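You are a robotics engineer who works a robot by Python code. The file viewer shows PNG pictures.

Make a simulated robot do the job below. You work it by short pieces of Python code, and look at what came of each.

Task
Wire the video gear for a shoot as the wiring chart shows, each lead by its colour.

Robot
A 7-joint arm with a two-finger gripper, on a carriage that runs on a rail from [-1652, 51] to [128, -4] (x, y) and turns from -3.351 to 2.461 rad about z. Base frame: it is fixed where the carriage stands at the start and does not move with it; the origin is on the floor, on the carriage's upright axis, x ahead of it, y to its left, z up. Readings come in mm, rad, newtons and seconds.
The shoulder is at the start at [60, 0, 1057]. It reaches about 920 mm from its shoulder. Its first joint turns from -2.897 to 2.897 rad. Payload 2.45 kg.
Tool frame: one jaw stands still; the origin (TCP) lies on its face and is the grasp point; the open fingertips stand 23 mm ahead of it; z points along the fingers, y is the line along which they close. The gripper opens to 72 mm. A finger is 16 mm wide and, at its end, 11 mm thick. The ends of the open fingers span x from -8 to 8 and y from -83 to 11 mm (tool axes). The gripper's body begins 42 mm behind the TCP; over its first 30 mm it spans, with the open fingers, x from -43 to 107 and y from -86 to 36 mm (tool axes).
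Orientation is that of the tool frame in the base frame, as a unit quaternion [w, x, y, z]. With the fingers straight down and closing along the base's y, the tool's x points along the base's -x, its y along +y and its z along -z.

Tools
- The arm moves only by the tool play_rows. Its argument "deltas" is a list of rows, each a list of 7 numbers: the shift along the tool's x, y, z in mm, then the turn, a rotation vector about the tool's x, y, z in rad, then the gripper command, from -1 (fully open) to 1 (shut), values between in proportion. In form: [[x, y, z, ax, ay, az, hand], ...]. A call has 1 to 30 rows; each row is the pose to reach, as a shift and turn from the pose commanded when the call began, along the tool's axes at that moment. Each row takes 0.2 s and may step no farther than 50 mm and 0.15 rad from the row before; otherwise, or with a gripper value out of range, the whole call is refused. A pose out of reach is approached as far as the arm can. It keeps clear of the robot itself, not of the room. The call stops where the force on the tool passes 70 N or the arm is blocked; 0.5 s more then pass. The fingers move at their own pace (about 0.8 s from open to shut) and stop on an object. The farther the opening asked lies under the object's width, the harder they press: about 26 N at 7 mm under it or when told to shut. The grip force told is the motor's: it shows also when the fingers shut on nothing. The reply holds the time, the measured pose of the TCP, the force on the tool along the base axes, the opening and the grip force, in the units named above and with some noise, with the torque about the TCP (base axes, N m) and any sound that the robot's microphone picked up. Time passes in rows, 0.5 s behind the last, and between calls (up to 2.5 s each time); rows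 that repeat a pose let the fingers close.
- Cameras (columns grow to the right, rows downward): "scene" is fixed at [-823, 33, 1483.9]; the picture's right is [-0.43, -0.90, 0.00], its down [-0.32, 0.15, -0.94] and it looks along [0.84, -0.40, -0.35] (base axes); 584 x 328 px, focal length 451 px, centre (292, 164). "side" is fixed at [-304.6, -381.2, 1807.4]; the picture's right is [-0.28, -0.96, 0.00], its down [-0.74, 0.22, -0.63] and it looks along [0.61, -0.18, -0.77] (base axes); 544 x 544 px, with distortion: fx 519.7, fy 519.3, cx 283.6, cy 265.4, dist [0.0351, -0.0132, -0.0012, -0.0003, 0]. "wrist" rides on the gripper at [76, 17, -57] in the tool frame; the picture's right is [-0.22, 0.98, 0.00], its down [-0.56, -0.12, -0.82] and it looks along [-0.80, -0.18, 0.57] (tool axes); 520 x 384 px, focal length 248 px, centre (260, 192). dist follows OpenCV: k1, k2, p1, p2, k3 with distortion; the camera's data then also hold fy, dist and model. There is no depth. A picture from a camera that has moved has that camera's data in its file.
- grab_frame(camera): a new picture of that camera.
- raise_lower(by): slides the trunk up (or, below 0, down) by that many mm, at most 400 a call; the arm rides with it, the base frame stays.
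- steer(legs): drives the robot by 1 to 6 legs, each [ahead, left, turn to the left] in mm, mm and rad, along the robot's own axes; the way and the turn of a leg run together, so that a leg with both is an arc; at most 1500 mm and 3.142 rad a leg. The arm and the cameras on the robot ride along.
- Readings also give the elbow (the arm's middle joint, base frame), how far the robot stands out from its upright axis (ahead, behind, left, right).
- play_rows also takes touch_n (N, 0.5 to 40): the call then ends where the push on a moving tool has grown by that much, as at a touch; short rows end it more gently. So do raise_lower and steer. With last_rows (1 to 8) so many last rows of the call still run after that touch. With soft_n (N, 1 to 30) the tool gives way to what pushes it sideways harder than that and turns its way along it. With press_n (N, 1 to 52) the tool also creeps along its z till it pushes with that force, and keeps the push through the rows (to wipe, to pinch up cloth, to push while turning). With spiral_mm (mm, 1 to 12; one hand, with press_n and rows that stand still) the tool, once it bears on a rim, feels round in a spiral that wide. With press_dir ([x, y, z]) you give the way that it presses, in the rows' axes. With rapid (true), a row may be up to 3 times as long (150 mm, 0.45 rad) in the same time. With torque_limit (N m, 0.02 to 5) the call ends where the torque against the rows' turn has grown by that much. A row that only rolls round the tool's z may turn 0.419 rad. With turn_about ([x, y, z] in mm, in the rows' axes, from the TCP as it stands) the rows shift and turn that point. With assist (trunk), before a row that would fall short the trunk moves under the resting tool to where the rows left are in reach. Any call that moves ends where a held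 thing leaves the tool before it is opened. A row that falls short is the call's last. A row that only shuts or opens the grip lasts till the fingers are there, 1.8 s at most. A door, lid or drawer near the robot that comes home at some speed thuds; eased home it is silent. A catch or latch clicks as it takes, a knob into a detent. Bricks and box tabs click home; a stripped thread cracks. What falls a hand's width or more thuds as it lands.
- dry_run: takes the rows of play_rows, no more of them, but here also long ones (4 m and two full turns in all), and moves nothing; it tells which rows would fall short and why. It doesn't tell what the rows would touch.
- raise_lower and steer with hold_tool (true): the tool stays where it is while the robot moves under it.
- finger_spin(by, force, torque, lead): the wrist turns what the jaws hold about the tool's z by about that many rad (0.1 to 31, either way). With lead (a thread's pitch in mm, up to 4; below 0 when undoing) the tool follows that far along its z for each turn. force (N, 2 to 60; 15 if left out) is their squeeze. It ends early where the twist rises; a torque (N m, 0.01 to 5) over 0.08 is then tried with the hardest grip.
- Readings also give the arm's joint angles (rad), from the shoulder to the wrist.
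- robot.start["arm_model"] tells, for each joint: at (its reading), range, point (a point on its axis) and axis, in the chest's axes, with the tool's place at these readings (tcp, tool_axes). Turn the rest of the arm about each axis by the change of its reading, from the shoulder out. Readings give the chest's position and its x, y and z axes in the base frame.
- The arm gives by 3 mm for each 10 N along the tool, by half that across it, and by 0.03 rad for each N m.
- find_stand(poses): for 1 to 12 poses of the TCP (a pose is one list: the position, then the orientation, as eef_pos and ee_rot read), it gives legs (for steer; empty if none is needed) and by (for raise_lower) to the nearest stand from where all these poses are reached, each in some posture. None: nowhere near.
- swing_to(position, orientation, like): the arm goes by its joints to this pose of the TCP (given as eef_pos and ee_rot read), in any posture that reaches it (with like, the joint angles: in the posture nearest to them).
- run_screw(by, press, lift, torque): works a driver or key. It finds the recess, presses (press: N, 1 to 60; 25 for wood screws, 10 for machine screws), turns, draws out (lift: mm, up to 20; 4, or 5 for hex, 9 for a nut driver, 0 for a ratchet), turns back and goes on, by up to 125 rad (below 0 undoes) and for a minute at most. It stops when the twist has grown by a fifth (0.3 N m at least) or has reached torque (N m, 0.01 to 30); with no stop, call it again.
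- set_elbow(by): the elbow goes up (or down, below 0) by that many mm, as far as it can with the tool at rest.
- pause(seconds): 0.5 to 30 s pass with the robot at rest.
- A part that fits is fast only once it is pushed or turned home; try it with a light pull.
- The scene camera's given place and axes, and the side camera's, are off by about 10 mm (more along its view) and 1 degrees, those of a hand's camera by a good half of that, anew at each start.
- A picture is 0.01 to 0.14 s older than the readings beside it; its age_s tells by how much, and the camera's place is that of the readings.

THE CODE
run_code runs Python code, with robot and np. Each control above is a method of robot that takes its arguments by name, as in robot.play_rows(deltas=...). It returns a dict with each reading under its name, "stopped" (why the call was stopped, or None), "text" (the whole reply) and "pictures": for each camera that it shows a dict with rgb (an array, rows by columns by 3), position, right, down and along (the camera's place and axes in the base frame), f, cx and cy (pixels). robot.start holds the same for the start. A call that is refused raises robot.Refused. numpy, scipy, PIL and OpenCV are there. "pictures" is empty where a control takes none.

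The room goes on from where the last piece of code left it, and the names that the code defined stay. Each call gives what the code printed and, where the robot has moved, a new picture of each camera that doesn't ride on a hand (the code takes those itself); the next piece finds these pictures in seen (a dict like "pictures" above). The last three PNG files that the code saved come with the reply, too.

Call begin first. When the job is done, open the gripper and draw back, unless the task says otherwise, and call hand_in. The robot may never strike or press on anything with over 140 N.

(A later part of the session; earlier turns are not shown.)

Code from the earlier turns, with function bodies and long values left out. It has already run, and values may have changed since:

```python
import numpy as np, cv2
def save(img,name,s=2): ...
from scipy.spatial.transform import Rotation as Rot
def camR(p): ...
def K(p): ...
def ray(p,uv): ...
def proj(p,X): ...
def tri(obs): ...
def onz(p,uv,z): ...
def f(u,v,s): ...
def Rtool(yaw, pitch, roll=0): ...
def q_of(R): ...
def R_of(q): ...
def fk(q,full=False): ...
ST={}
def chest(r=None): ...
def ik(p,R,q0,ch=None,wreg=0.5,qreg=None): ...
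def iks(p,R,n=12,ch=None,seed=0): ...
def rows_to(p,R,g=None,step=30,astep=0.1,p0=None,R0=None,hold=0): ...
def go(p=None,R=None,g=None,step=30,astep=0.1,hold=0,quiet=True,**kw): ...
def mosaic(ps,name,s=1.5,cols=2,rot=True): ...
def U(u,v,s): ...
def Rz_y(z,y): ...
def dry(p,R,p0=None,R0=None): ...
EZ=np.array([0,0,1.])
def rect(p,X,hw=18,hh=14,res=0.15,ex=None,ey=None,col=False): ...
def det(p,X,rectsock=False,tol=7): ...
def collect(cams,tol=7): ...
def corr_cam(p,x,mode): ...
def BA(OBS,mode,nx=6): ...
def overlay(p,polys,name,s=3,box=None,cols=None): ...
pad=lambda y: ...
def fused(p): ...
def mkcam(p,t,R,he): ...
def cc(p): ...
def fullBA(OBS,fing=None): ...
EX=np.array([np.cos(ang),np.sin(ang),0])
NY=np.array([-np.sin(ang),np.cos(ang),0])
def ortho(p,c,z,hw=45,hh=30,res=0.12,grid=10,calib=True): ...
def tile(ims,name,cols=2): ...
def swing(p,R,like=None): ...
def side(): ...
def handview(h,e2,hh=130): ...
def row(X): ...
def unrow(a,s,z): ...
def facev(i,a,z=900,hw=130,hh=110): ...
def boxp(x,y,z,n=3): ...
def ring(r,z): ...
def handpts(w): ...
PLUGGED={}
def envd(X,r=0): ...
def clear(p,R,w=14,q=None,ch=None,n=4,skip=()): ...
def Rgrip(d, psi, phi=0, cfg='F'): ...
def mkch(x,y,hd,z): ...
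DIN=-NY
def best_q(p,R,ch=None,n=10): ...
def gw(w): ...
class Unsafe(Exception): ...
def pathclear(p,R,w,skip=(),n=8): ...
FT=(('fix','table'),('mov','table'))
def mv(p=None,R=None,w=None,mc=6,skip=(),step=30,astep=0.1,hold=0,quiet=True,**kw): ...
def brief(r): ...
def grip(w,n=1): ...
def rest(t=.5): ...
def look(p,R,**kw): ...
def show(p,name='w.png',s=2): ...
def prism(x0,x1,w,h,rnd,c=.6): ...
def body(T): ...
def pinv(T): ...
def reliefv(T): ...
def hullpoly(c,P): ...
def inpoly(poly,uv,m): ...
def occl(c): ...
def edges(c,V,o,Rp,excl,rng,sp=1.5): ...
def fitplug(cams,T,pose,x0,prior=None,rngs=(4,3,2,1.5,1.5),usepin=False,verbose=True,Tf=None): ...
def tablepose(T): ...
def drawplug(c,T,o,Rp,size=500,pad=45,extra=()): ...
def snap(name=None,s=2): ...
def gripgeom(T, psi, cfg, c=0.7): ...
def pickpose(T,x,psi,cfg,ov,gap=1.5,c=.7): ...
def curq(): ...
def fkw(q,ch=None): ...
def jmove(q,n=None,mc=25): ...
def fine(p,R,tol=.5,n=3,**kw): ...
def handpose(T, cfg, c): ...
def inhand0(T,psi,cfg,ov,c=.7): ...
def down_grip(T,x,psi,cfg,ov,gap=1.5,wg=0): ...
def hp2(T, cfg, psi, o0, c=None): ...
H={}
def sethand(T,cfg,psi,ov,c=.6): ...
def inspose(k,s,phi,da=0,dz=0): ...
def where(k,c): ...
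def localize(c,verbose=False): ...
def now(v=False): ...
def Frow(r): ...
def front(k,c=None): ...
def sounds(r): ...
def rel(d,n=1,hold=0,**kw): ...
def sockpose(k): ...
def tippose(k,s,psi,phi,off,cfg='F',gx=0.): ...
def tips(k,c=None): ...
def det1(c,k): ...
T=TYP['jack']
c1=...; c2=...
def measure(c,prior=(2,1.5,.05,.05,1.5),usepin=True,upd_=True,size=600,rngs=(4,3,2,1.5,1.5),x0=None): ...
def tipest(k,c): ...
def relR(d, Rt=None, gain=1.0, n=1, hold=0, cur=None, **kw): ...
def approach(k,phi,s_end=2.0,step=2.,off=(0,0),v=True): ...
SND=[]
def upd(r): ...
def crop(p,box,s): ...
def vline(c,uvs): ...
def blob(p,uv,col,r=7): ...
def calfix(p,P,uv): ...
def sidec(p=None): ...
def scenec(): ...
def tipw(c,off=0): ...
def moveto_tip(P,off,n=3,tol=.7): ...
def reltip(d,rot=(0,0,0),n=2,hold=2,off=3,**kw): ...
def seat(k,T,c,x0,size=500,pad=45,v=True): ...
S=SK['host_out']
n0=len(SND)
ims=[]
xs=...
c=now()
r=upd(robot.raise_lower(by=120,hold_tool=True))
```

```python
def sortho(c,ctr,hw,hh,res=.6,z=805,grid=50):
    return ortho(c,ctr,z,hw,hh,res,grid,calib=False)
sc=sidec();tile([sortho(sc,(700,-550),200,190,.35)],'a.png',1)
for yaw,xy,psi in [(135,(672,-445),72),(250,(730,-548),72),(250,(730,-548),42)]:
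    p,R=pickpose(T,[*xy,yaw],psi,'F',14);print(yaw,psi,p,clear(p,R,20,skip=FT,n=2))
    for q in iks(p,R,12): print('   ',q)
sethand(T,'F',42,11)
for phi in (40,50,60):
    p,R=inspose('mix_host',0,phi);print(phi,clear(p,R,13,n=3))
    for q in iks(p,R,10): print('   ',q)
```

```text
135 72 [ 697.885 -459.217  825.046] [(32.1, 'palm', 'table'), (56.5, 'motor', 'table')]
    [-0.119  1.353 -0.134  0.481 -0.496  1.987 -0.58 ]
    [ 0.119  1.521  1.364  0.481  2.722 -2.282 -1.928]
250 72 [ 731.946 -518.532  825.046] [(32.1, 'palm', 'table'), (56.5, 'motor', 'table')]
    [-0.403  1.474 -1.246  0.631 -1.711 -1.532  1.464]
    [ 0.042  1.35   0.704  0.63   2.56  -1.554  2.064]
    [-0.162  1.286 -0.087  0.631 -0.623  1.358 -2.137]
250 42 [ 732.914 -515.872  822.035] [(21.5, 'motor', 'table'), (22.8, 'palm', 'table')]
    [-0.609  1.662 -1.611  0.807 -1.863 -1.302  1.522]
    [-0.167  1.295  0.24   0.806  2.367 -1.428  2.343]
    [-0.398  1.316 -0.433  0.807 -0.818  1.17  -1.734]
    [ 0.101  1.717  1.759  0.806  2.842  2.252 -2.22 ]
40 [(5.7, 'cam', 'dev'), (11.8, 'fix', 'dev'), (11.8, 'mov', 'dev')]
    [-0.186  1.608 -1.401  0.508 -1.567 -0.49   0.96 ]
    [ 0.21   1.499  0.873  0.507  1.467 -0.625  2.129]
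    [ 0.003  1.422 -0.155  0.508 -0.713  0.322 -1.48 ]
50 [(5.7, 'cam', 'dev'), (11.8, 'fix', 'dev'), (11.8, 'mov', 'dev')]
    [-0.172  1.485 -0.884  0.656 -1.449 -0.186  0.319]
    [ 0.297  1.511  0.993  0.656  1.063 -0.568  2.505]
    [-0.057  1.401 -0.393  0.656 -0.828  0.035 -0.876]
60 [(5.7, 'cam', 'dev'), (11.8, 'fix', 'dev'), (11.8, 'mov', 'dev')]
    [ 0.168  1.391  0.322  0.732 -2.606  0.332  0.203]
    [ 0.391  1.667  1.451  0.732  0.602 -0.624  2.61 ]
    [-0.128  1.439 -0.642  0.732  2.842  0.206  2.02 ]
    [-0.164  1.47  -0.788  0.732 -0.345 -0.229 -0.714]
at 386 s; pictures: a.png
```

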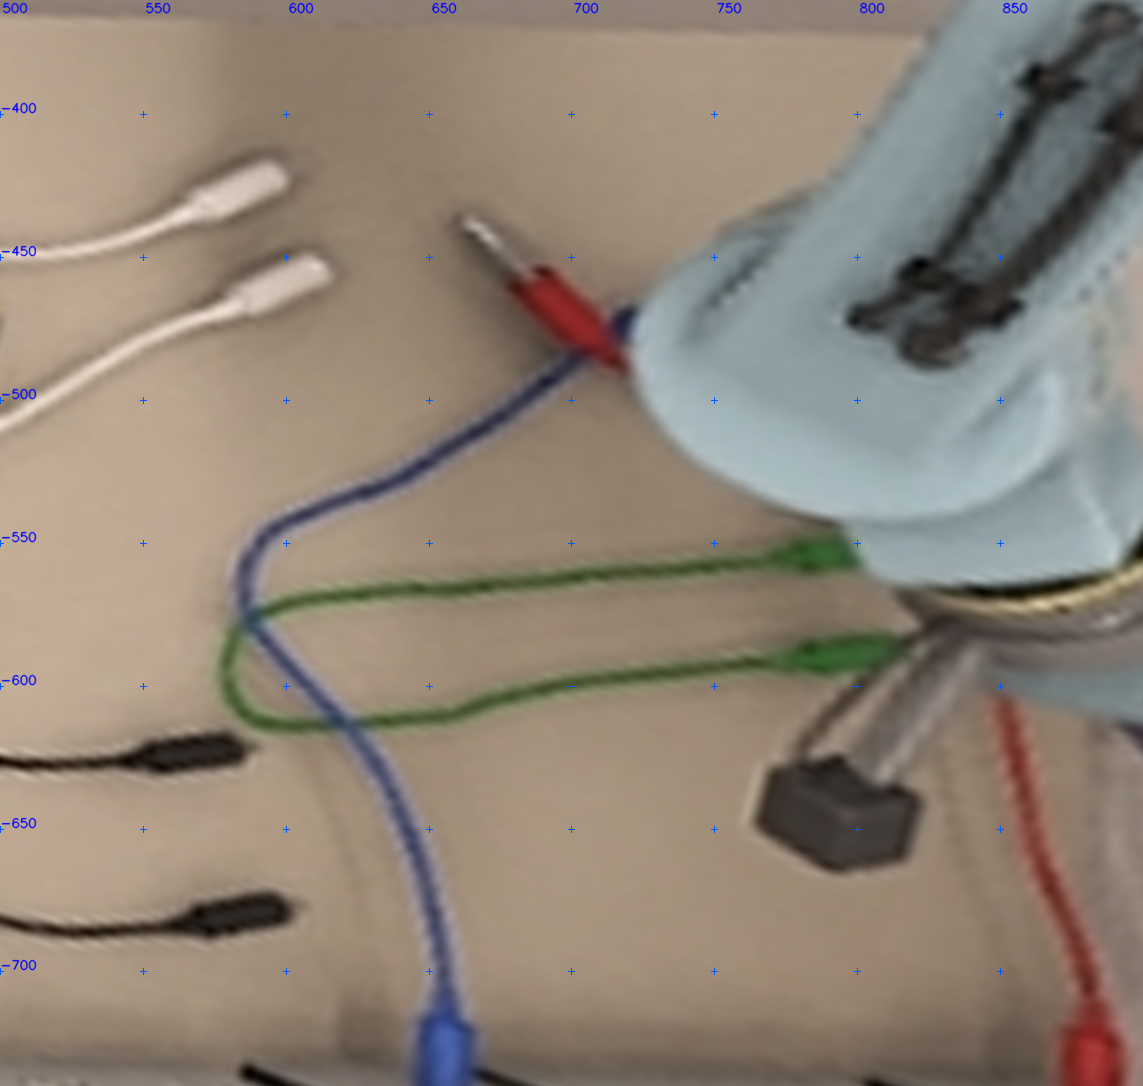

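```python
xr=[683,-458,133];p,R=pickpose(T,xr,76,'F',19)
pa=p+[-25,25,110];qa,e=ik(pa,R,[-0.119,1.1,-0.134,0.8,-0.496,1.9,-0.58]);print(qa,e)
mv([640,-470,1020],w=21);jmove(qa,4)
k=look(p+[0,0,30],R);c=cc(k);show(k);print(curq())
x=fitplug([c],T,tablepose(T),xr+[1,6],prior=[8,8,10,1,5],usepin=True,rngs=(6,5,4,3,2,1.5))
tile([drawplug(c,T,*tablepose(T)(x),size=700)],'a.png',1)
```

```text
[-0.138  1.04  -0.131  0.825 -0.445  1.848 -0.493] 0.00044345019559550395
jmove (83.5, 'fix', 'table') [-0.147  1.038 -0.152  0.838 -0.419  1.833 -0.499]
[-0.119  1.309 -0.155  0.483 -0.452  1.944 -0.529]
fit [ 682.979 -457.682  136.808    0.706   20.887] n 188 med px 0.08
at 397 s; pictures: scene, side, w.png, a.png
```

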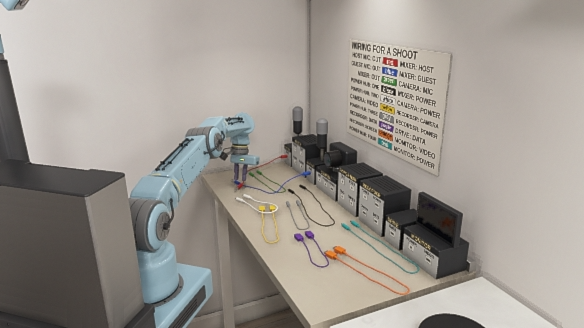

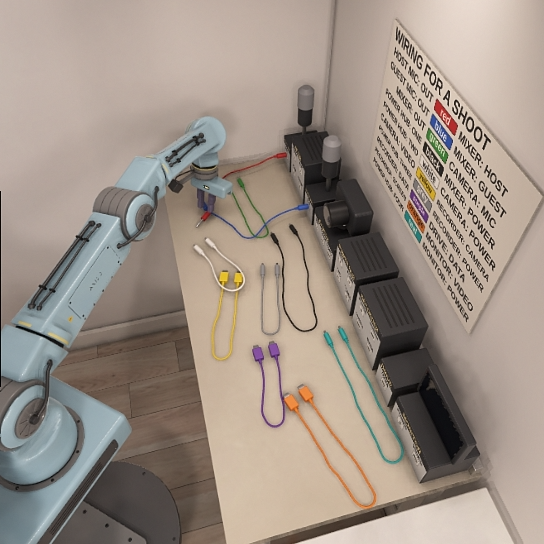

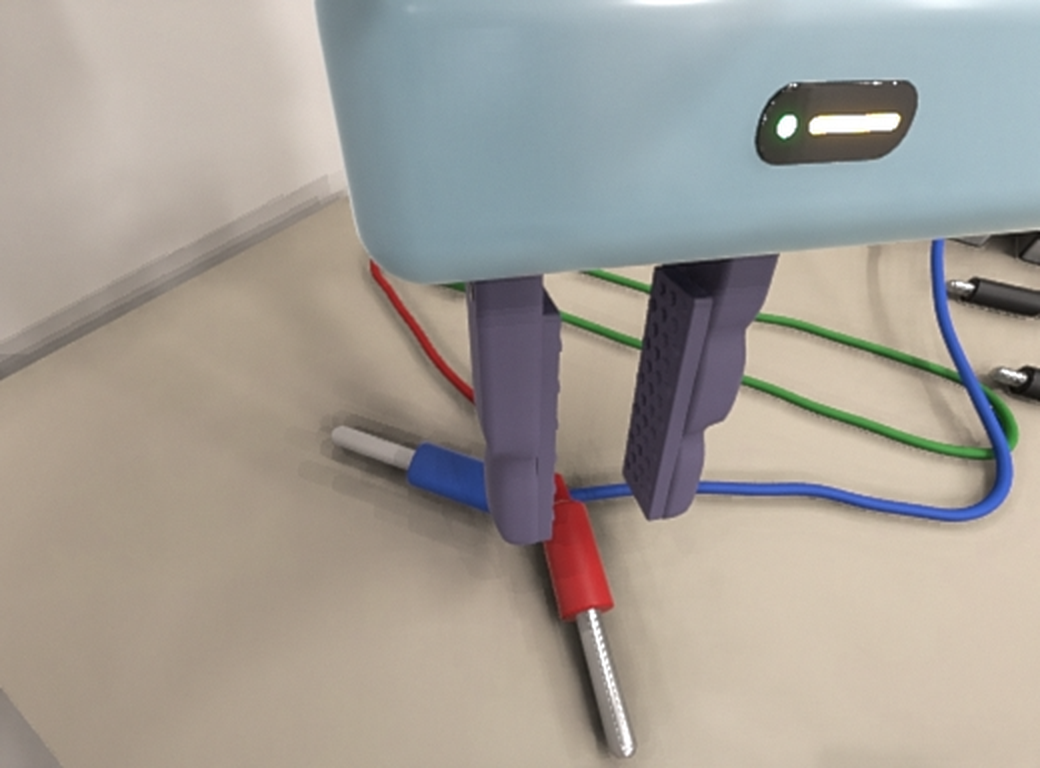

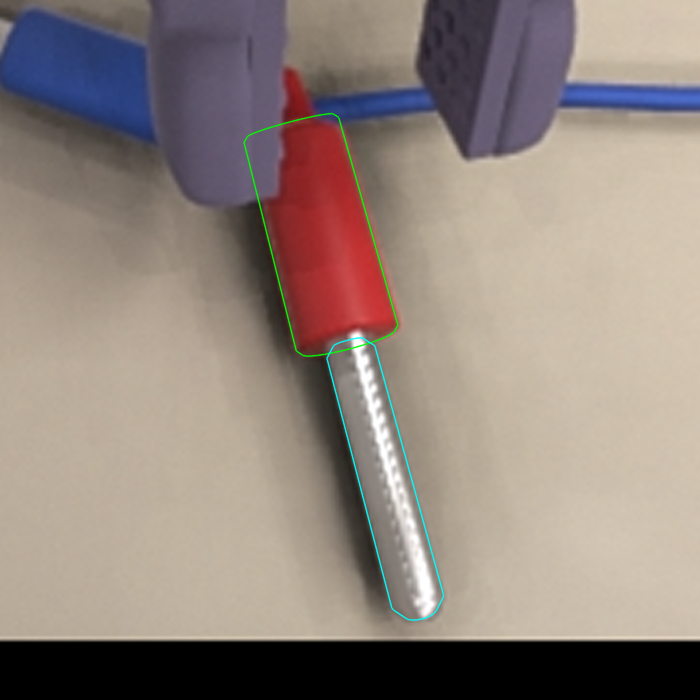

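```python
x=fitplug([c],T,tablepose(T),[684,-459,135,.6,7],prior=[8,8,10,.3,.5],usepin=True,rngs=(5,4,3,2,1.5))
ok,c0=down_grip(T,x[:3],76,'F',23,gap=2)
if ok:
    sethand(T,'F',76,23);c=now();i1=measure(c,prior=(3,1.5,.3,2,2),x0=[0,0,2.5,7,0])
    mv(ST['p']+[3,-5,45],skip=FT,step=8);brief(ST['r'])
    def plugpose(front,yaw,pitch=0):
        Rw=Rot.from_euler('ZY',[yaw,pitch],degrees=True).as_matrix();R=Rw@H['R'].T;return np.array(front)-R@H['o'],R
    for fr,yaw in [((700,-495,852),190),((718.4,-546.5,845),255)]:
        p,R=plugpose(fr,yaw,7)
        if dry(p,R): r=mv(p,R,step=10,astep=.1,touch_n=3);brief(r);print(curq())
    c=now();show(c);tile([i1],'a.png',1)
```

```text
fit [ 684.045 -458.929  133.523    0.775    7.11 ] n 186 med px 0.07
t=401.5 p=[703.0, -466.5, 825.6] F=[0.5, 1.0, 0.8] M=[0.0, 0.0, 0.04] w=20.8 gf=0.0 stopped in row 10: the force on the tool changed by as much as was asked; the commanded pose now lies on the row's line, as far along as the tool got
touch [ 0.802  0.374 -0.621] True [0.5, 1.0, 0.8]
t=402.6 p=[702.9, -466.6, 825.7] F=[-1.2, -0.2, 0.3] M=[-0.02, 0.0, 0.03] w=12.3 gf=26.0 mean force: [-0.22, -0.13, -0.02]
fit [-0.824 -0.935  2.468  6.845  1.365] n 155 med px 0.09
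t=404.2 p=[705.8, -471.4, 871.2] F=[0.1, 0.1, -0.4] M=[0.01, 0.02, 0.02] w=12.3 gf=25.7
DRY [ 716. -487.  870.] would fall short: row 1 (row 1: the arm is stretched; short by 16.0 mm and 0.768 rad; another posture of the arm reaches the last pose; with assist the robot looks for a place from which the rows are in reach)
DRY [ 718. -529.  863.] would fall short: row 1 (row 1: the arm is stretched; short by 54.0 mm and 1.885 rad; another posture of the arm reaches the last pose; with assist the robot looks for a place from which the rows are in reach)
at 404 s; pictures: scene, side, w.png, a.png
```

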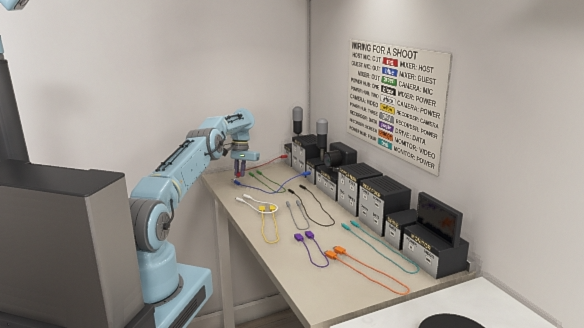

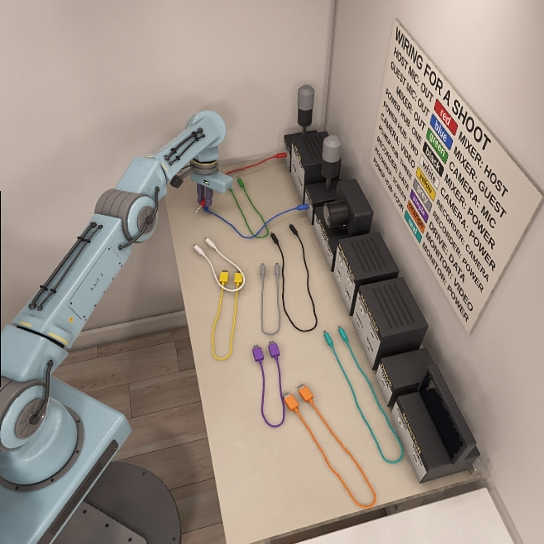

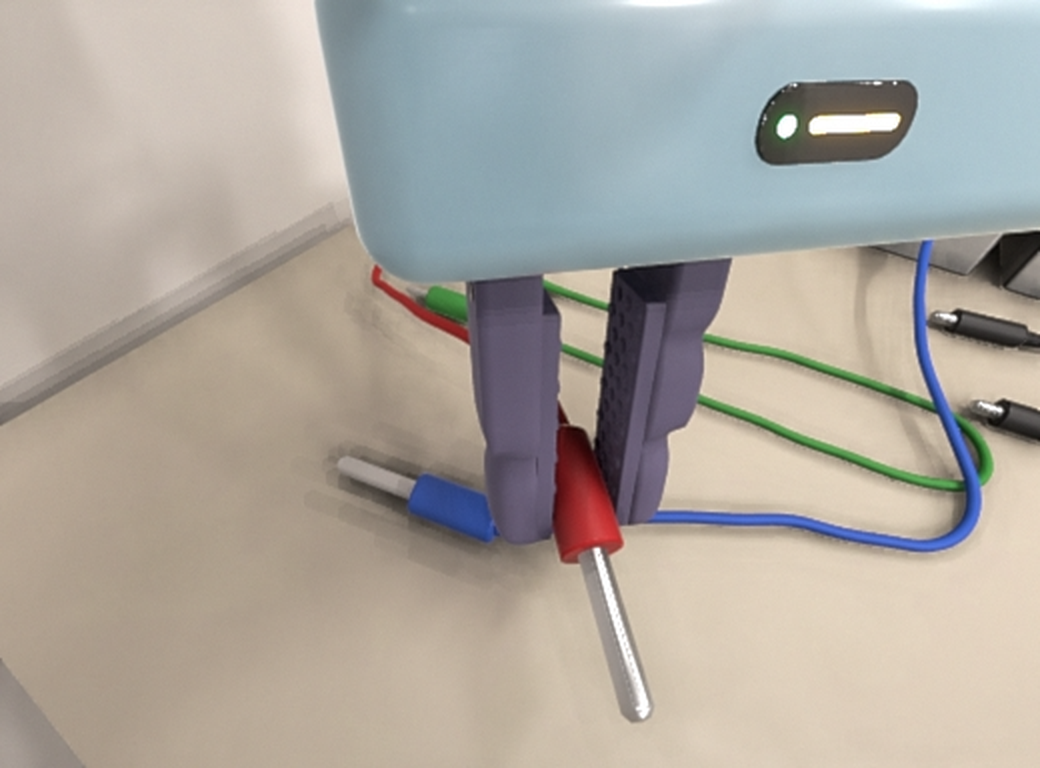

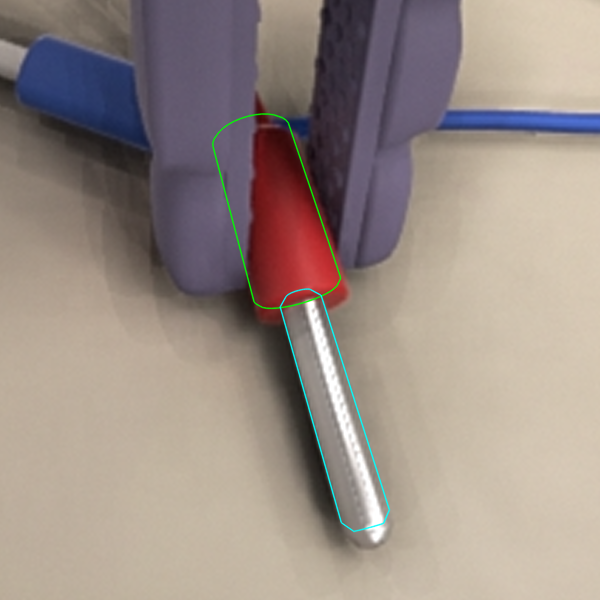

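```python
i1=measure(c,prior=(4,1.5,.5,3,2),x0=[3,0,2.5,7,0],rngs=(6,5,4,3,2,1.5))
def rowsW(p,R,step=12,astep=.1):
    p0,R0=ST['p'],ST['R'];W0=p0-R0[:,2]*181.6;W1=np.array(p)-R[:,2]*181.6;a=Rot.from_matrix(R0.T@R).as_rotvec()
    n=int(max(1,np.ceil(np.linalg.norm(p-p0)/step),np.ceil(np.linalg.norm(a)/astep)));rows=[];P=[]
    for i in range(1,n+1):
        t=i/n;Rt=R0@Rot.from_rotvec(a*t).as_matrix();pt=W0+(W1-W0)*t+Rt[:,2]*181.6;P.append((pt,Rt));rows.append([*map(float,R0.T@(pt-p0)),*map(float,a*t),ST['g']])
    return rows,P
def mvW(p,R,step=12,astep=.1,mc=6,skip=(),**kw):
    rows,P=rowsW(p,R,step,astep);w=ST['r']['gripper_width'];wc=min(clear(a,b,w,n=1,skip=skip)[0] for a,b in P[::2])
    if wc[0]<mc: raise Unsafe(str(wc))
    t=robot.dry_run(deltas=rows)['text']
    if 'every row' not in t: raise Unsafe(t)
    r=upd(robot.play_rows(deltas=rows,**kw))
    if r['stopped']: brief(r)
    return r
p,R=plugpose((718.4,-546.5,848),255,7);W=p-R[:,2]*181.6;print(W,np.hypot(W[0]-125,W[1]+4))
rows,P=rowsW(p,R);print([np.round(a+b@H['o']) for a,b in P[::4]])
r=mvW(p,R,touch_n=3);print(curq());c=now();show(c);tile([i1],'a.png',1)
```

```text
fit [ 1.13  -0.224  1.185 10.021  1.624] n 157 med px 0.05
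[ 732.597 -474.782 1040.957] 768.6415175272323
[array([ 684., -466.,  851.]), array([ 671., -483.,  850.]), array([ 668., -504.,  850.]), array([ 675., -523.,  849.]), array([ 691., -538.,  849.]), array([ 712., -546.,  848.])]
[-0.096  1.192  0.059  0.719 -0.75   1.356 -2.182]
at 409 s; pictures: scene, side, w.png, a.png
```

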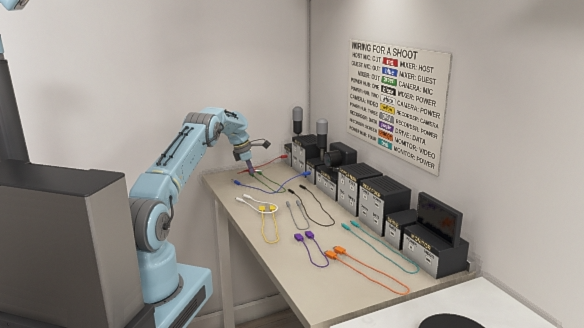

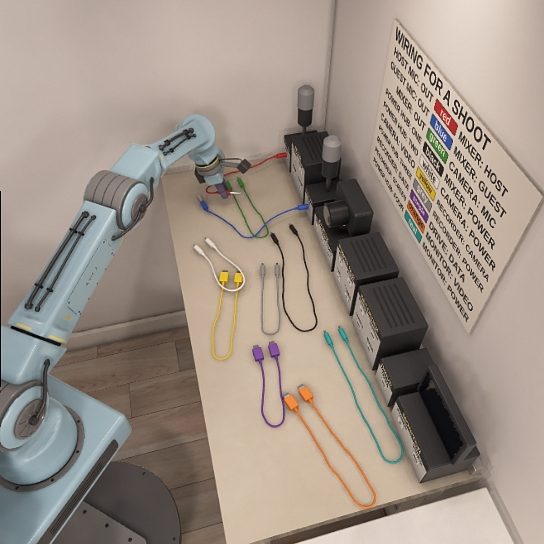

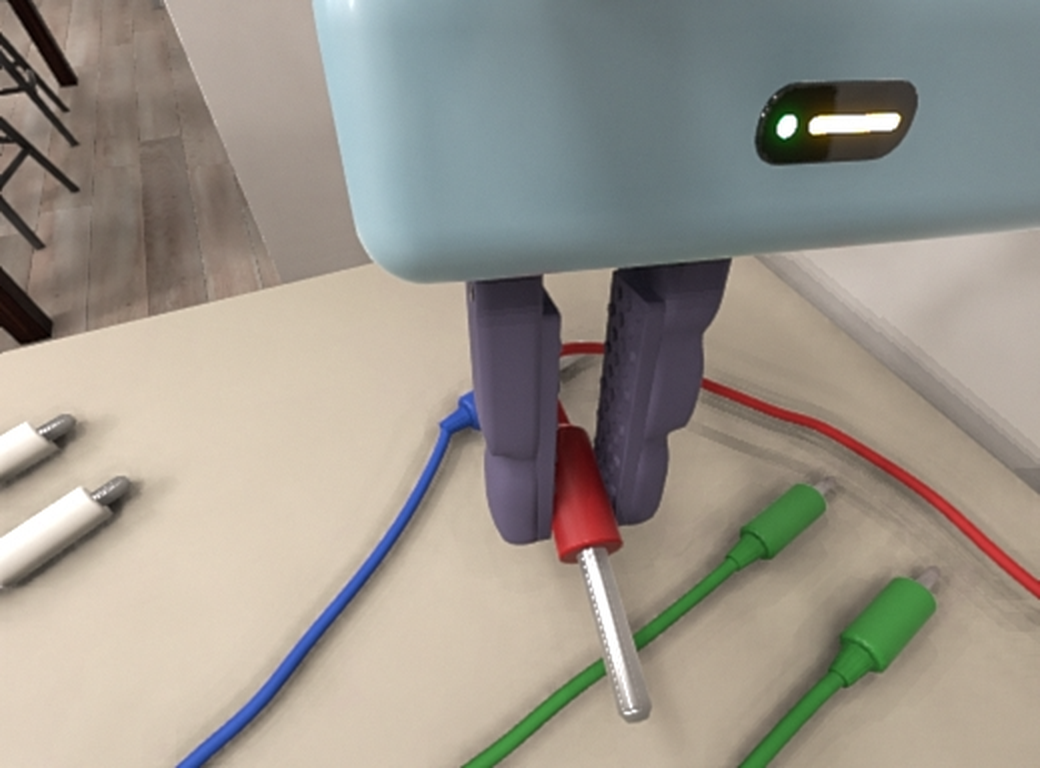

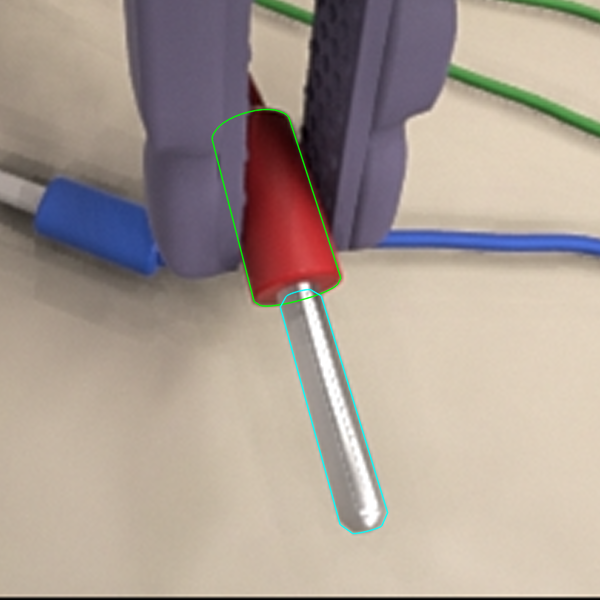

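```python
p,R=plugpose((720,-541,818),256,0);mv(p,R,skip=FT,step=6)
r=mv(ST['p']+[0,0,-15],skip=FT,step=2,touch_n=2.5);c=now();print(c['tp']+c['tR']@H['o'])
grip(15.5);rel(ST['R'][:,1]*1+EZ*1.5,1);rest();c=now()
xr=fitplug([c],T,tablepose(T),[*(c['tp']+c['tR']@H['o'])[:2],256],usepin=True);i1=drawplug(c,T,*tablepose(T)(xr),size=600)
for psi,ov in ((60,15),(42,11)):
    p,R=pickpose(T,xr,psi,'F',ov,1.2,2.5);mv(p,R,skip=FT,step=3,astep=.05)
c=now();xr=fitplug([c],T,tablepose(T),xr,usepin=True);i2=drawplug(c,T,*tablepose(T)(xr),size=600)
tile([i1,i2],'a.png');show(c);print(curq())
```

```text
t=412.8 p=[717.6, -517.8, 825.5] F=[-0.3, -0.3, 1.1] M=[0.03, 0.0, 0.0] w=12.3 gf=25.9 stopped in row 8: the force on the tool changed by as much as was asked; the commanded pose now lies on the row's line, as far along as the tool got
[ 718.509 -538.823  807.306]
fit [ 718.982 -537.062  255.492] n 177 med px 0.07
fit [ 719.173 -536.63   254.524] n 155 med px 0.05
[-0.382  1.206 -0.293  1.038 -1.014  1.009 -1.562]
at 418 s; pictures: scene, side, a.png, w.png
```

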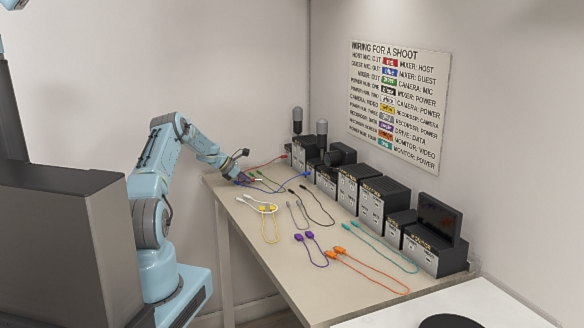

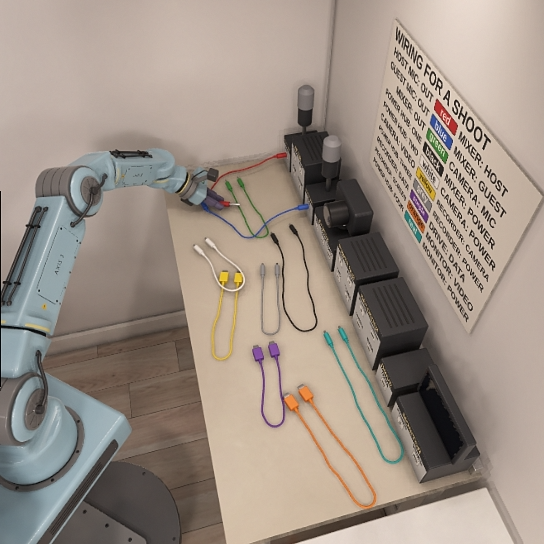

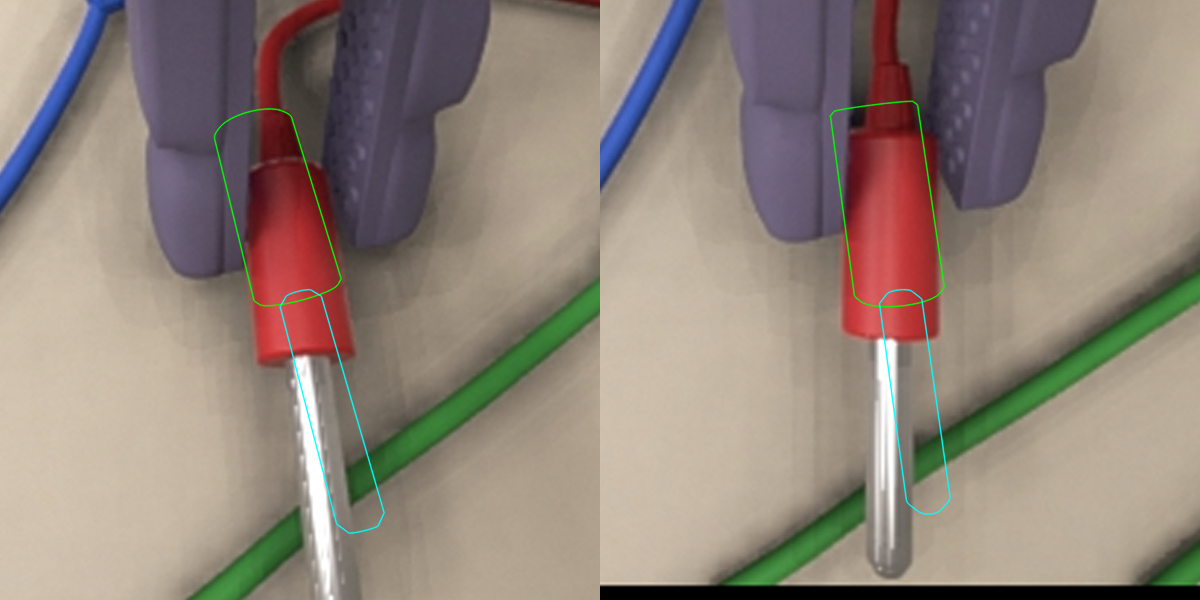

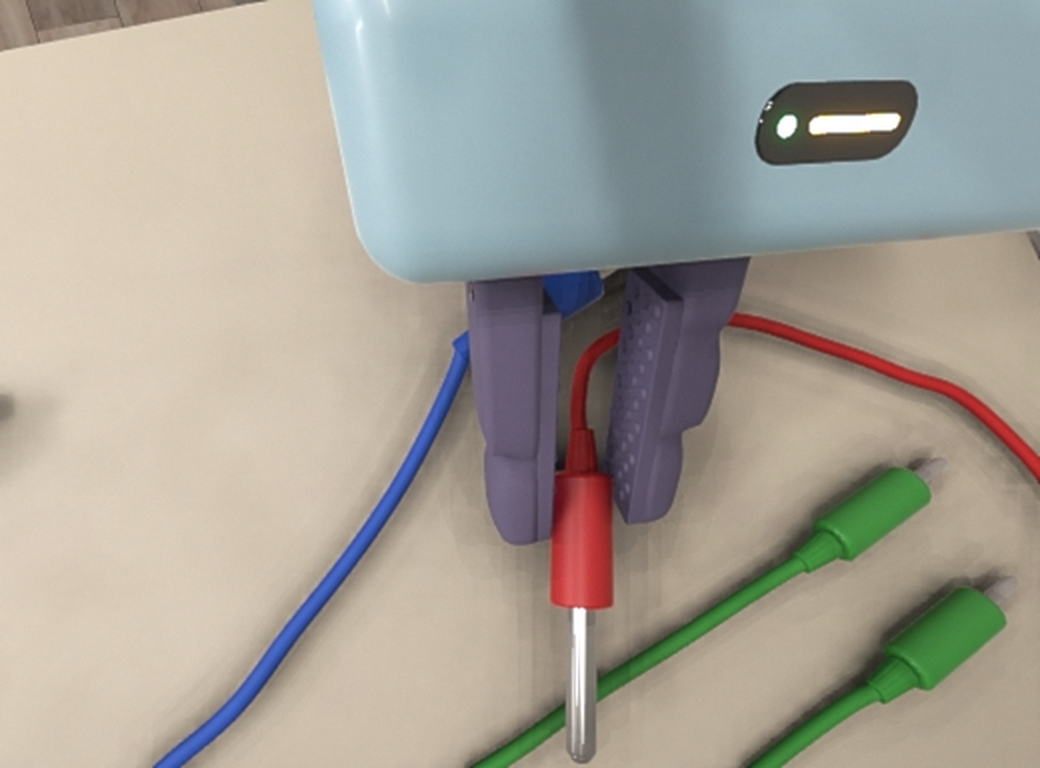

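```python
from scipy.optimize import minimize
HUE={'red':0,'orange':24,'yellow':48,'green':115,'teal':178,'blue':222,'purple':275}
def member(c,col):
    hsv=cv2.cvtColor(c['rgb'].astype(np.float32)/255,cv2.COLOR_RGB2HSV);h,s,v=hsv[...,0],hsv[...,1],hsv[...,2];im=c['rgb'].astype(np.float32)
    ramp=lambda x,a,b:np.clip((x-a)/(b-a),0,1)
    if col in HUE:
        dh=np.abs((h-HUE[col]+180)%360-180);M=ramp(dh,22 if col not in('orange','yellow') else 16,10)*ramp(s,.33,.5)
    else:
        tb=(s>.1)&(s<.3)&(h>20)&(h<45);vt=np.median(v[tb]) if tb.sum()>500 else .7;warm=(im[...,0]-im[...,2])/(im.mean(2)+5)
        if col=='black': M=ramp(v,vt*.55,vt*.4)*ramp(s,.3,.2)
        elif col=='white': M=ramp(warm,.17,.11)*ramp(v,vt*.75,vt*.95)
        else: M=ramp(warm,.12,.05)*ramp(v,vt*.35,vt*.5)*ramp(s,.22,.15)
    O=np.zeros(M.shape,np.uint8)
    for pl in occl(c): cv2.fillConvexPoly(O,np.round(pl).astype(np.int32),1)
    return cv2.GaussianBlur(M*(1-O),(0,0),.8),1-O
def coarse(cams,T,col,pose,x0,span,n=400,seed=0):
    Ms=[member(c,col) for c in cams];V=body(T);idx=[i for i,s_ in enumerate(span) if s_>0];x0=np.array(x0,float);span=np.array(span,float)
    def sc(x):
        o,Rp=pose(x);tot=0
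        for c,(M,O) in zip(cams,Ms):
            uv=proj(c,o+V@Rp.T);hl=cv2.convexHull(np.round(uv*8).astype(np.int32));lo=np.maximum(uv.min(0).astype(int)-8,0);hi=np.minimum(uv.max(0).astype(int)+9,[520,384])
            if (hi<=lo).any(): continue
            m=np.zeros((hi[1]-lo[1],hi[0]-lo[0]),np.uint8);cv2.fillConvexPoly(m,hl-lo*8,255,cv2.LINE_AA,3);m=m/255.
            sl=(slice(lo[1],hi[1]),slice(lo[0],hi[0]));tot+=(m*O[sl]*(2*M[sl]-1)).sum()/cv2.contourArea(hl)*64
        return tot/len(cams)
    rng=np.random.default_rng(seed);X=x0+np.vstack([np.zeros(len(x0)),rng.uniform(-1,1,(n,len(x0)))])*span;S_=np.array([sc(x) for x in X]);best=None
    for j in np.argsort(-S_)[:3]:
        def fn(u): x=X[j].copy();x[idx]=u;return -sc(x)
        u0=X[j][idx];r=minimize(fn,u0,method='Nelder-Mead',options=dict(initial_simplex=np.vstack([u0,u0+np.diag(span[idx]*.25)]),xatol=.1,fatol=.002,maxfev=200))
        if best is None or r.fun<best[0]: x=X[j].copy();x[idx]=r.x;best=(r.fun,x)
    return best[1],-best[0]
def findplug(cams,T,col,x0,span=(10,10,25),size=600):
    x,s_=coarse(cams,T,col,tablepose(T),x0,span);print('coarse',x,round(s_,2))
    x=fitplug(cams,T,tablepose(T),x,usepin=T['pin']>20,rngs=(2.5,2,1.5,1.5));return x,drawplug(cams[-1],T,*tablepose(T)(x),size=size,pad=45 if T['pin']>20 else 35)
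def regrip_here(T,col,xr,psi,cfg,ov):
    p,R=pickpose(T,xr,psi,cfg,ov,.8,2.2);mv(p,R,skip=FT,step=2,astep=.04);c=now();xr,im=findplug([c],T,col,xr,(4,4,8))
    p,R=pickpose(T,xr,psi,cfg,ov,.8,2.2);e=p-c['tp'];rel([e[0],e[1],0])
    r=mv(ST['p']+[0,0,-6],skip=FT,step=1,touch_n=2.5);mv(ST['p']+[0,0,.6],skip=FT);brief(grip(0));return xr,im
xr,i1=findplug([c],T,'red',xr)
xr,i2=regrip_here(T,'red',[xr[0],xr[1],xr[2]+3],42,'F',11)
sethand(T,'F',42,11);c=now();x_,s_=coarse([c],T,'red',hp2(T,'F',42,H['o0'],c),np.zeros(5),[5,1,0,0,3]);i3=measure(c,x0=x_)
tile([i1,i2,i3],'a.png',3)
```

```text
coarse [ 715.91  -539.959  244.528] 0.9
fit [ 715.895 -540.735  245.505] n 166 med px 0.19
coarse [ 710.162 -545.56   237.68 ] 0.9
fit [ 710.237 -546.117  238.173] n 165 med px 0.14
t=421.0 p=[720.0, -514.0, 821.5] F=[1.3, -0.4, 0.8] M=[-0.01, -0.02, 0.01] w=15.4 gf=0.7 stopped in row 6: the force on the tool changed by as much as was asked; the commanded pose now lies on the row's line, as far along as the tool got
t=422.2 p=[720.0, -514.0, 821.5] F=[0.0, -0.2, 1.0] M=[0.01, 0.01, -0.02] w=12.4 gf=24.8 mean force: [0.21, 0.09, 0.15]
fit [ 5.898 -0.129  0.007 -0.005 -0.874] n 171 med px 0.16
at 422 s; pictures: scene, side, a.png
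```

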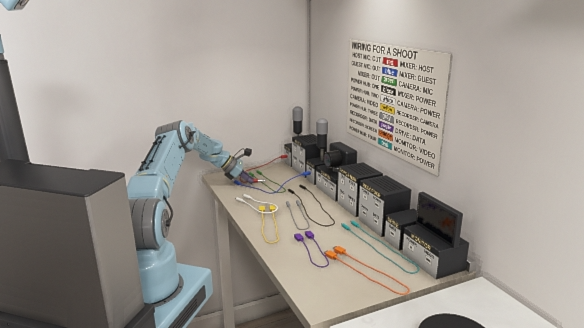

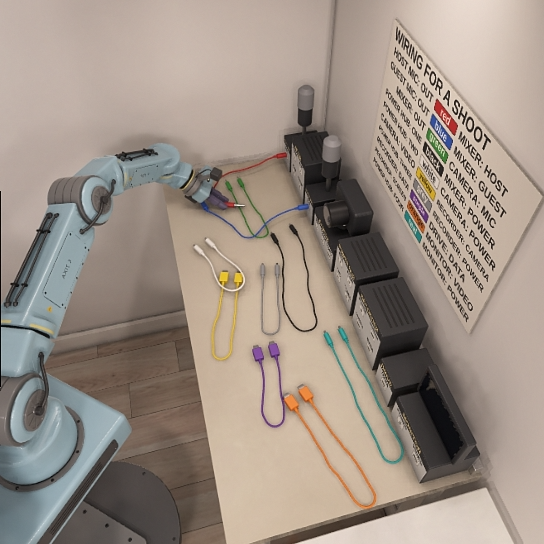

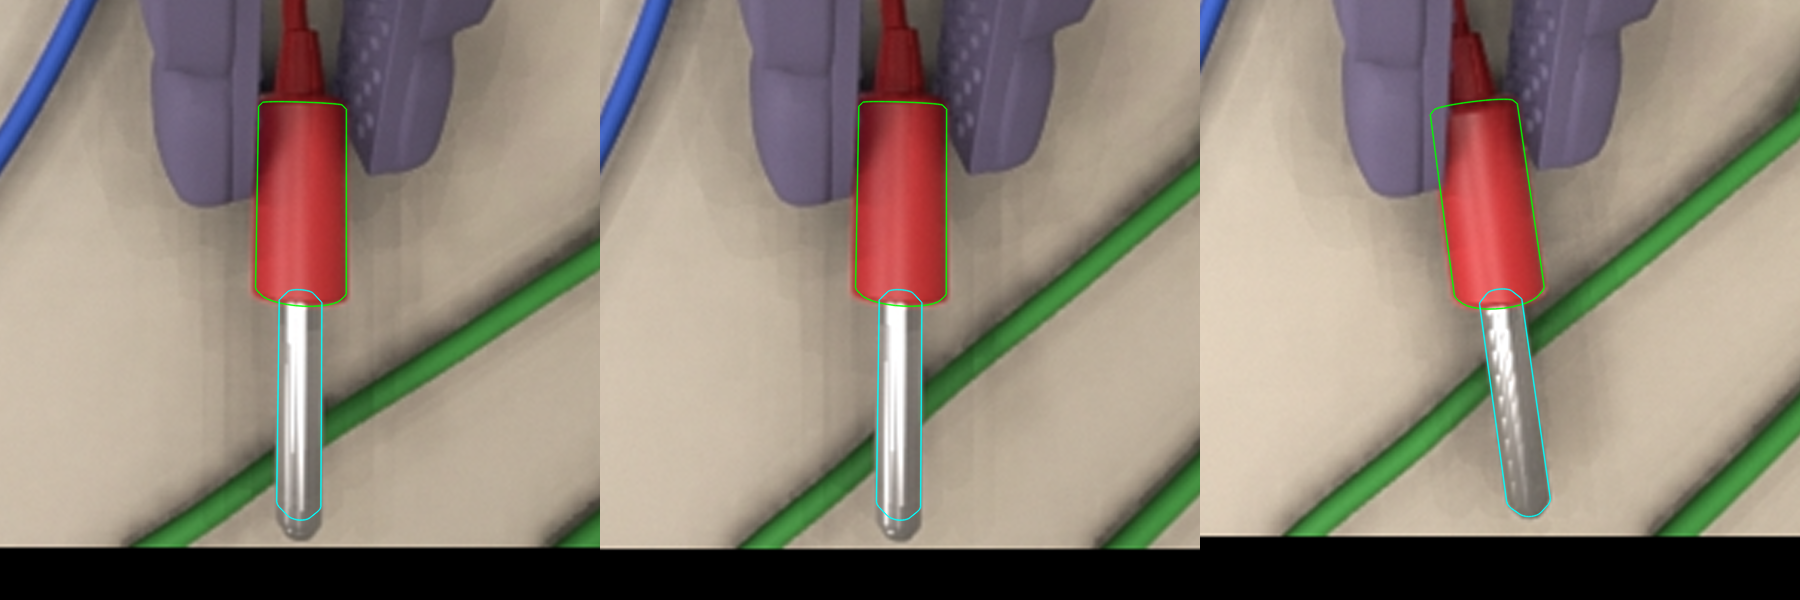

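```python
measure(c,prior=(2,1.5,3,5,1.5),upd_=False)
for cc_ in (c1,c2): 
    fitplug([cc_],T,hp2(T,'F',46,np.array([inhand0(T,46,'F',5.5,.6)[0],-6.3,inhand0(T,46,'F',5.5,.6)[1]]),cc_),[.5,-.27,0,0,.6],prior=(2,1.5,3,5,1.5),usepin=True)
mv(ST['p']+[0,-10,45],skip=FT,step=8);c=now();i1=measure(c,upd_=False);measure(c,prior=(2,1.5,3,5,1.5),upd_=False)
PHI=60
for s in (75,30,0):
    p,R=inspose('mix_host',s,PHI,0,25 if s>50 else 0);q,e=ik(p,R,[-0.164,1.3,-0.5,0.9,-0.1,-0.3,-0.9]);print(s,q,round(e,2),clear(p,R,13,q,n=3))
    if s==75: qt=q
q0=curq()
for t in np.linspace(0,1,6):
    a,b=fkw(q0+(qt-q0)*t);print(a+b@H['o'],(b@H['R'])[:,0],clear(a,b,13,n=1))
```

```text
fit [ 4.896 -0.805  2.637  0.692 -0.639] n 170 med px 0.08
fit [ 0.463 -0.337  0.272  2.475  1.157] n 173 med px 0.08
fit [ 0.355 -0.387  0.449 -0.545  0.448] n 167 med px 0.05
fit [ 5.885 -0.115  0.014 -0.011 -0.834] n 170 med px 0.2
fit [ 4.808 -0.865  2.877  0.825 -0.539] n 169 med px 0.14
75 [-0.379  1.3   -0.779  1.18   0.056 -0.43  -1.038] 0.0 [(46.7, 'fix', 'table'), (47.7, 'palm', 'table'), (51.8, 'motor', 'table')]
30 [-0.255  1.396 -0.744  0.96  -0.011 -0.352 -1.033] 0.0 [(19.5, 'cam', 'guest_out'), (21.7, 'fix', 'table'), (22.7, 'palm', 'table')]
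0 [-0.158  1.438 -0.686  0.782 -0.13  -0.256 -1.022] 0.0 [(11.4, 'cam', 'dev'), (16.2, 'cam', 'guest_out'), (17.5, 'fix', 'dev')]
[ 713.3   -564.084  852.542] [-0.386 -0.922 -0.002] [(46.4, 'mov', 'table')]
[ 730.612 -585.745  825.298] [-0.302 -0.952 -0.051] [(17.9, 'fix', 'table')]
[ 746.266 -605.687  810.087] [-0.226 -0.97  -0.087] [(0.8, 'fix', 'table')]
[ 758.362 -625.591  810.763] [-0.157 -0.983 -0.098] [(-1.0, 'fix', 'table')]
[ 764.565 -645.333  829.16 ] [-0.091 -0.993 -0.071] [(14.4, 'fix', 'table')]
[ 762.705 -662.413  864.715] [-0.031 -1.     0.   ] [(46.7, 'fix', 'table')]
at 424 s; pictures: scene, side
```

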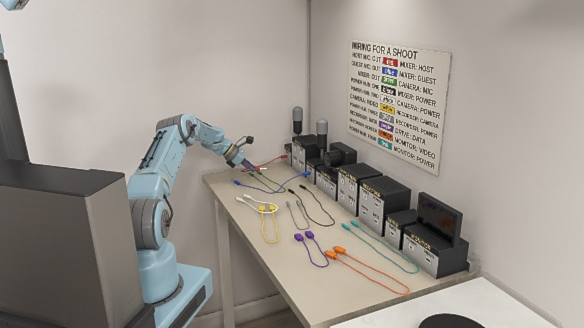

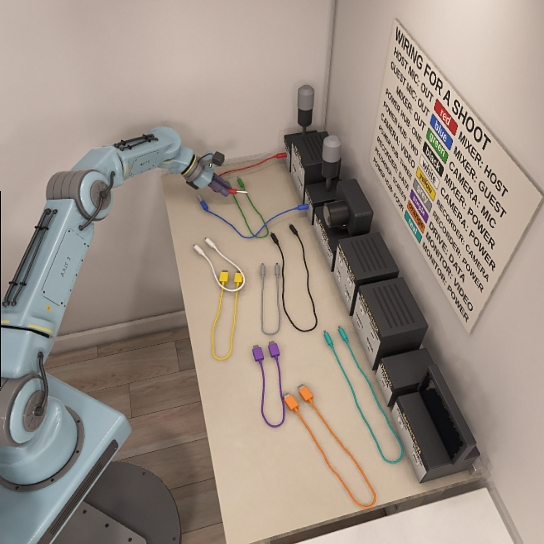

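```python
i1=measure(c,x0=[5.3,-.5,1.5,-.5,-.8])
mv(ST['p']+[15,-25,65],step=10)
p,R=inspose('mix_host',85,PHI,0,90);qt,e=ik(p,R,[-0.3,1.2,-0.6,1.1,0,-0.3,-1.0]);q0=curq();print(qt,e)
for t in np.linspace(0,1,6):
    a,b=fkw(q0+(qt-q0)*t);print(a+b@H['o'],clear(a,b,13,n=1))
jmove(qt,3,mc=30)
p,R=inspose('mix_host',55,PHI,0,12);r=mv(p,R,step=10,touch_n=3);c=now(True);i2=measure(c,upd_=False);measure(c,prior=(2,1.5,3,5,1.5),upd_=False)
p,R=inspose('mix_host',41,PHI);r=mv(p,R,step=5);c=approach('mix_host',PHI,1.5);show(c);print(curq(),Frow(rest()))
```

```text
fit [ 5.228 -0.521  1.5   -0.496 -0.867] n 172 med px 0.16
[-0.372  1.151 -0.708  1.231 -0.049 -0.368 -1.092] 0.0003526727413821546
[ 725.628 -589.21   917.957] [(55.1, 'wrist', 'wall')]
[ 748.615 -609.807  899.583] [(49.8, 'palm', 'wall')]
[ 766.463 -624.442  887.06 ] [(48.5, 'palm', 'wall')]
[ 776.293 -635.609  886.052] [(55.4, 'palm', 'wall')]
[ 775.781 -645.054  900.073] [(75.5, 'palm', 'wall')]
[ 763.002 -652.421  929.741] [(94.5, 'cam', 'dev')]
jmove (48.5, 'palm', 'wall') [-0.379  1.155 -0.719  1.236 -0.045 -0.374 -1.082]
fit [ 5.339 -0.532  1.504 -0.498 -0.592] n 172 med px 0.19
fit [ 4.747 -0.95   3.157  0.355 -0.359] n 171 med px 0.13
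  appr [ 0.509 12.09  -1.729] [ 0.35 -0.11 -0.01]
  appr [ 0.661 10.525  0.11 ] [ 0.423 -0.135 -0.028]
  appr [ 0.201  7.065 -0.671] [-0.108  0.129 -0.147]
  appr [-0.372  5.833  0.032] [-0.131  0.119 -0.107]
  appr [-0.006  3.579 -0.24 ] [-0.084  0.072 -0.098]
  appr [0.271 0.711 0.538] [-0.08   0.078 -0.136]
  appr [0.624 0.854 0.148] [-0.08   0.15   0.396]
  appr [ 0.794  1.38  -0.007] [-0.096  0.068  0.428]
  appr [ 0.094  0.97  -0.301] [ 0.353 -0.143 -0.103]
[-0.236  1.388 -0.702  0.946 -0.028 -0.342 -1.058] [-0.247  0.233 -0.01 ]
at 442 s; pictures: scene, side, w.png
```

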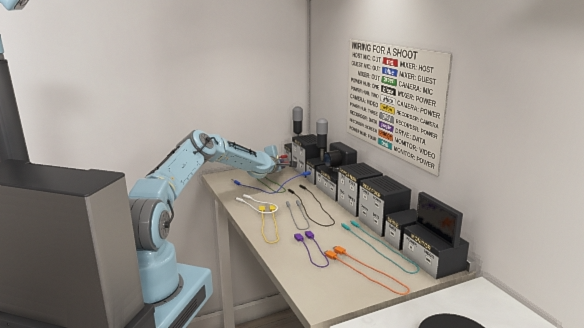

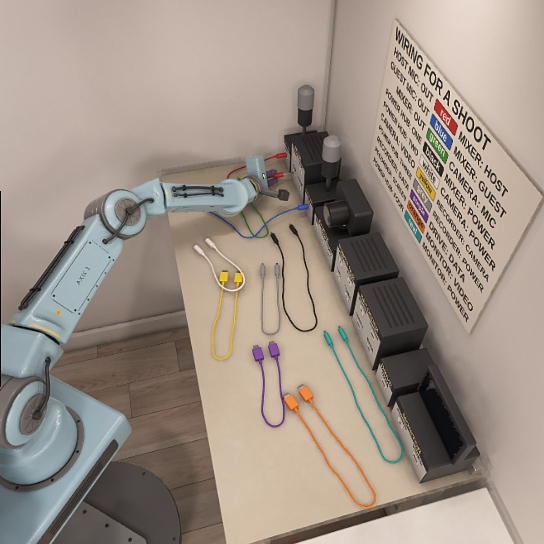

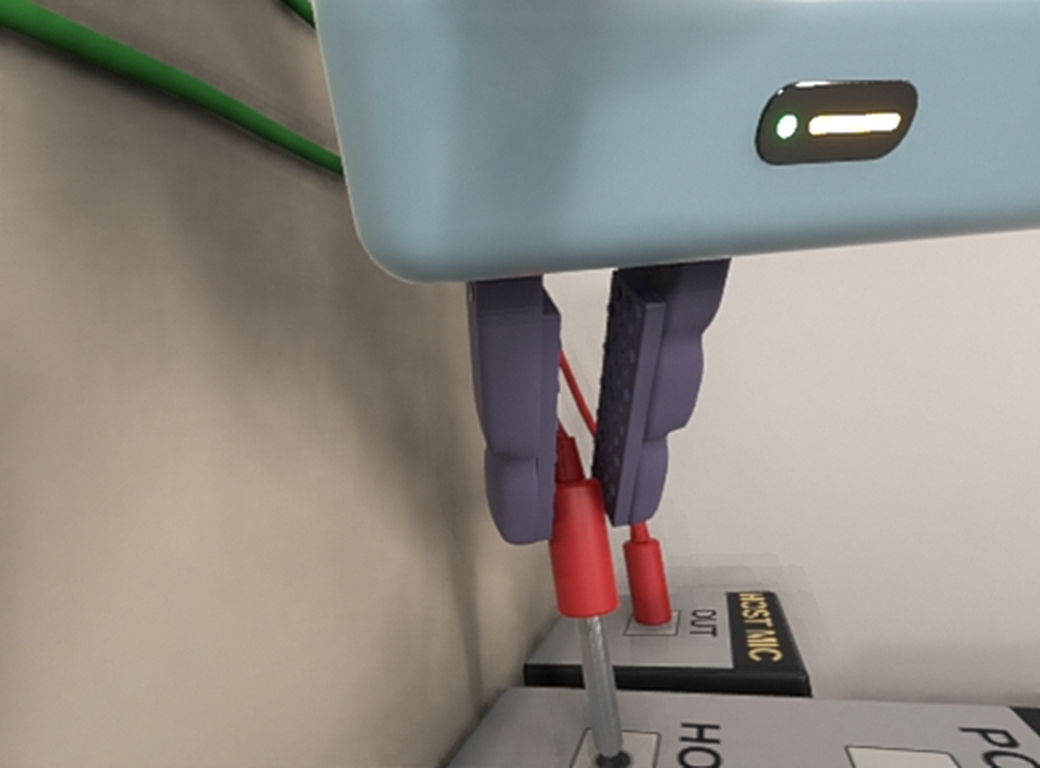

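```python
def push(k,fmax=24,fentry=6,v=True,entry=5.5,big=2.2):
    T=H['T'];n0=len(SND);after=0;F=np.zeros(3);c=now();e=tipest(k,c);ims=[]
    for i in range(45):
        dep=-e[1];st=1.2 if dep<entry or dep>T['pin']-2 else big
        lat=(EX*F[0]+EZ*F[2])*.18*(np.hypot(F[0],F[2])>.8)
        r=rel(DIN*st+lat,1,2);F=Frow(r);c=now();e=tipest(k,c)
        if v: print(' ',e,F,r['gripper_width'],[s_[:60] for s_ in sounds(r)])
        if len(SND)>n0 and 'snap' in ' '.join(s_[1] for s_ in SND[n0:]):
            after+=1
            if after>2 or F[1]>17: return 'snap',c,F
        elif -e[1]<entry and F[1]>fentry: return 'rim',c,F
        if F[1]>fmax or np.hypot(F[0],F[2])>9: return 'force',c,F
        if -e[1]>T['pin']+5: return 'over',c,F
    return 'steps',c,F
res,c,F=push('mix_host');print(res);show(c)
```

```text
[ 0.073  0.356 -1.475] [-0.244 -0.198 -0.11 ] 12.4 []
  [ 0.758 -1.494 -0.412] [-0.07   0.008 -0.17 ] 12.4 []
  [ 0.884 -2.94   0.219] [-0.143 -0.244  0.23 ] 12.4 []
  [ 0.466 -2.598 -0.559] [ 0.219  0.347 -0.72 ] 12.4 []
  [ 0.732 -4.692 -0.54 ] [ 0.782  0.924 -0.42 ] 12.4 []
  [ 0.645 -5.841 -0.35 ] [ 0.164 -0.115 -0.66 ] 12.4 []
  [ 0.096 -7.362 -0.475] [ 0.224 -0.453 -0.04 ] 12.4 []
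  [ 0.524 -9.884 -0.502] [ 0.047  0.091 -0.31 ] 12.4 []
  [  1.118 -11.752  -0.322] [-0.356  1.49   0.43 ] 12.4 []
  [  0.137 -12.856  -0.58 ] [-0.382  4.31  -0.24 ] 12.4 []
  [  0.102 -15.653  -0.671] [-1.464  2.736 -0.19 ] 12.4 []
  [  0.35  -17.061  -0.739] [-0.554  3.064 -0.31 ] 12.4 []
  [  0.448 -18.749  -0.71 ] [-1.064  4.7   -1.67 ] 12.4 []
  [ -0.096 -19.507  -0.795] [-1.248  8.406 -0.58 ] 12.4 []
  [  0.036 -20.538  -0.859] [-1.18  11.409 -0.87 ] 12.4 []
  [ -0.218 -24.171  -0.969] [-0.903  9.567 -0.95 ] 12.4 []
  [  0.619 -25.786  -0.824] [-0.753  9.231 -0.83 ] 12.4 []
  [  0.53  -27.9    -0.834] [-0.058  8.442 -1.14 ] 12.4 []
  SOUND 455.1 heard: snap
  [  0.642 -30.156  -0.81 ] [ 0.534  8.71  -1.16 ] 12.4 ['heard: snap']
  [  1.405 -30.972  -0.619] [ 1.234  9.672 -0.93 ] 12.4 []
  [  1.341 -31.002  -0.535] [-1.163 13.131 -0.74 ] 12.4 []
snap
at 457 s; pictures: scene, side, w.png
```

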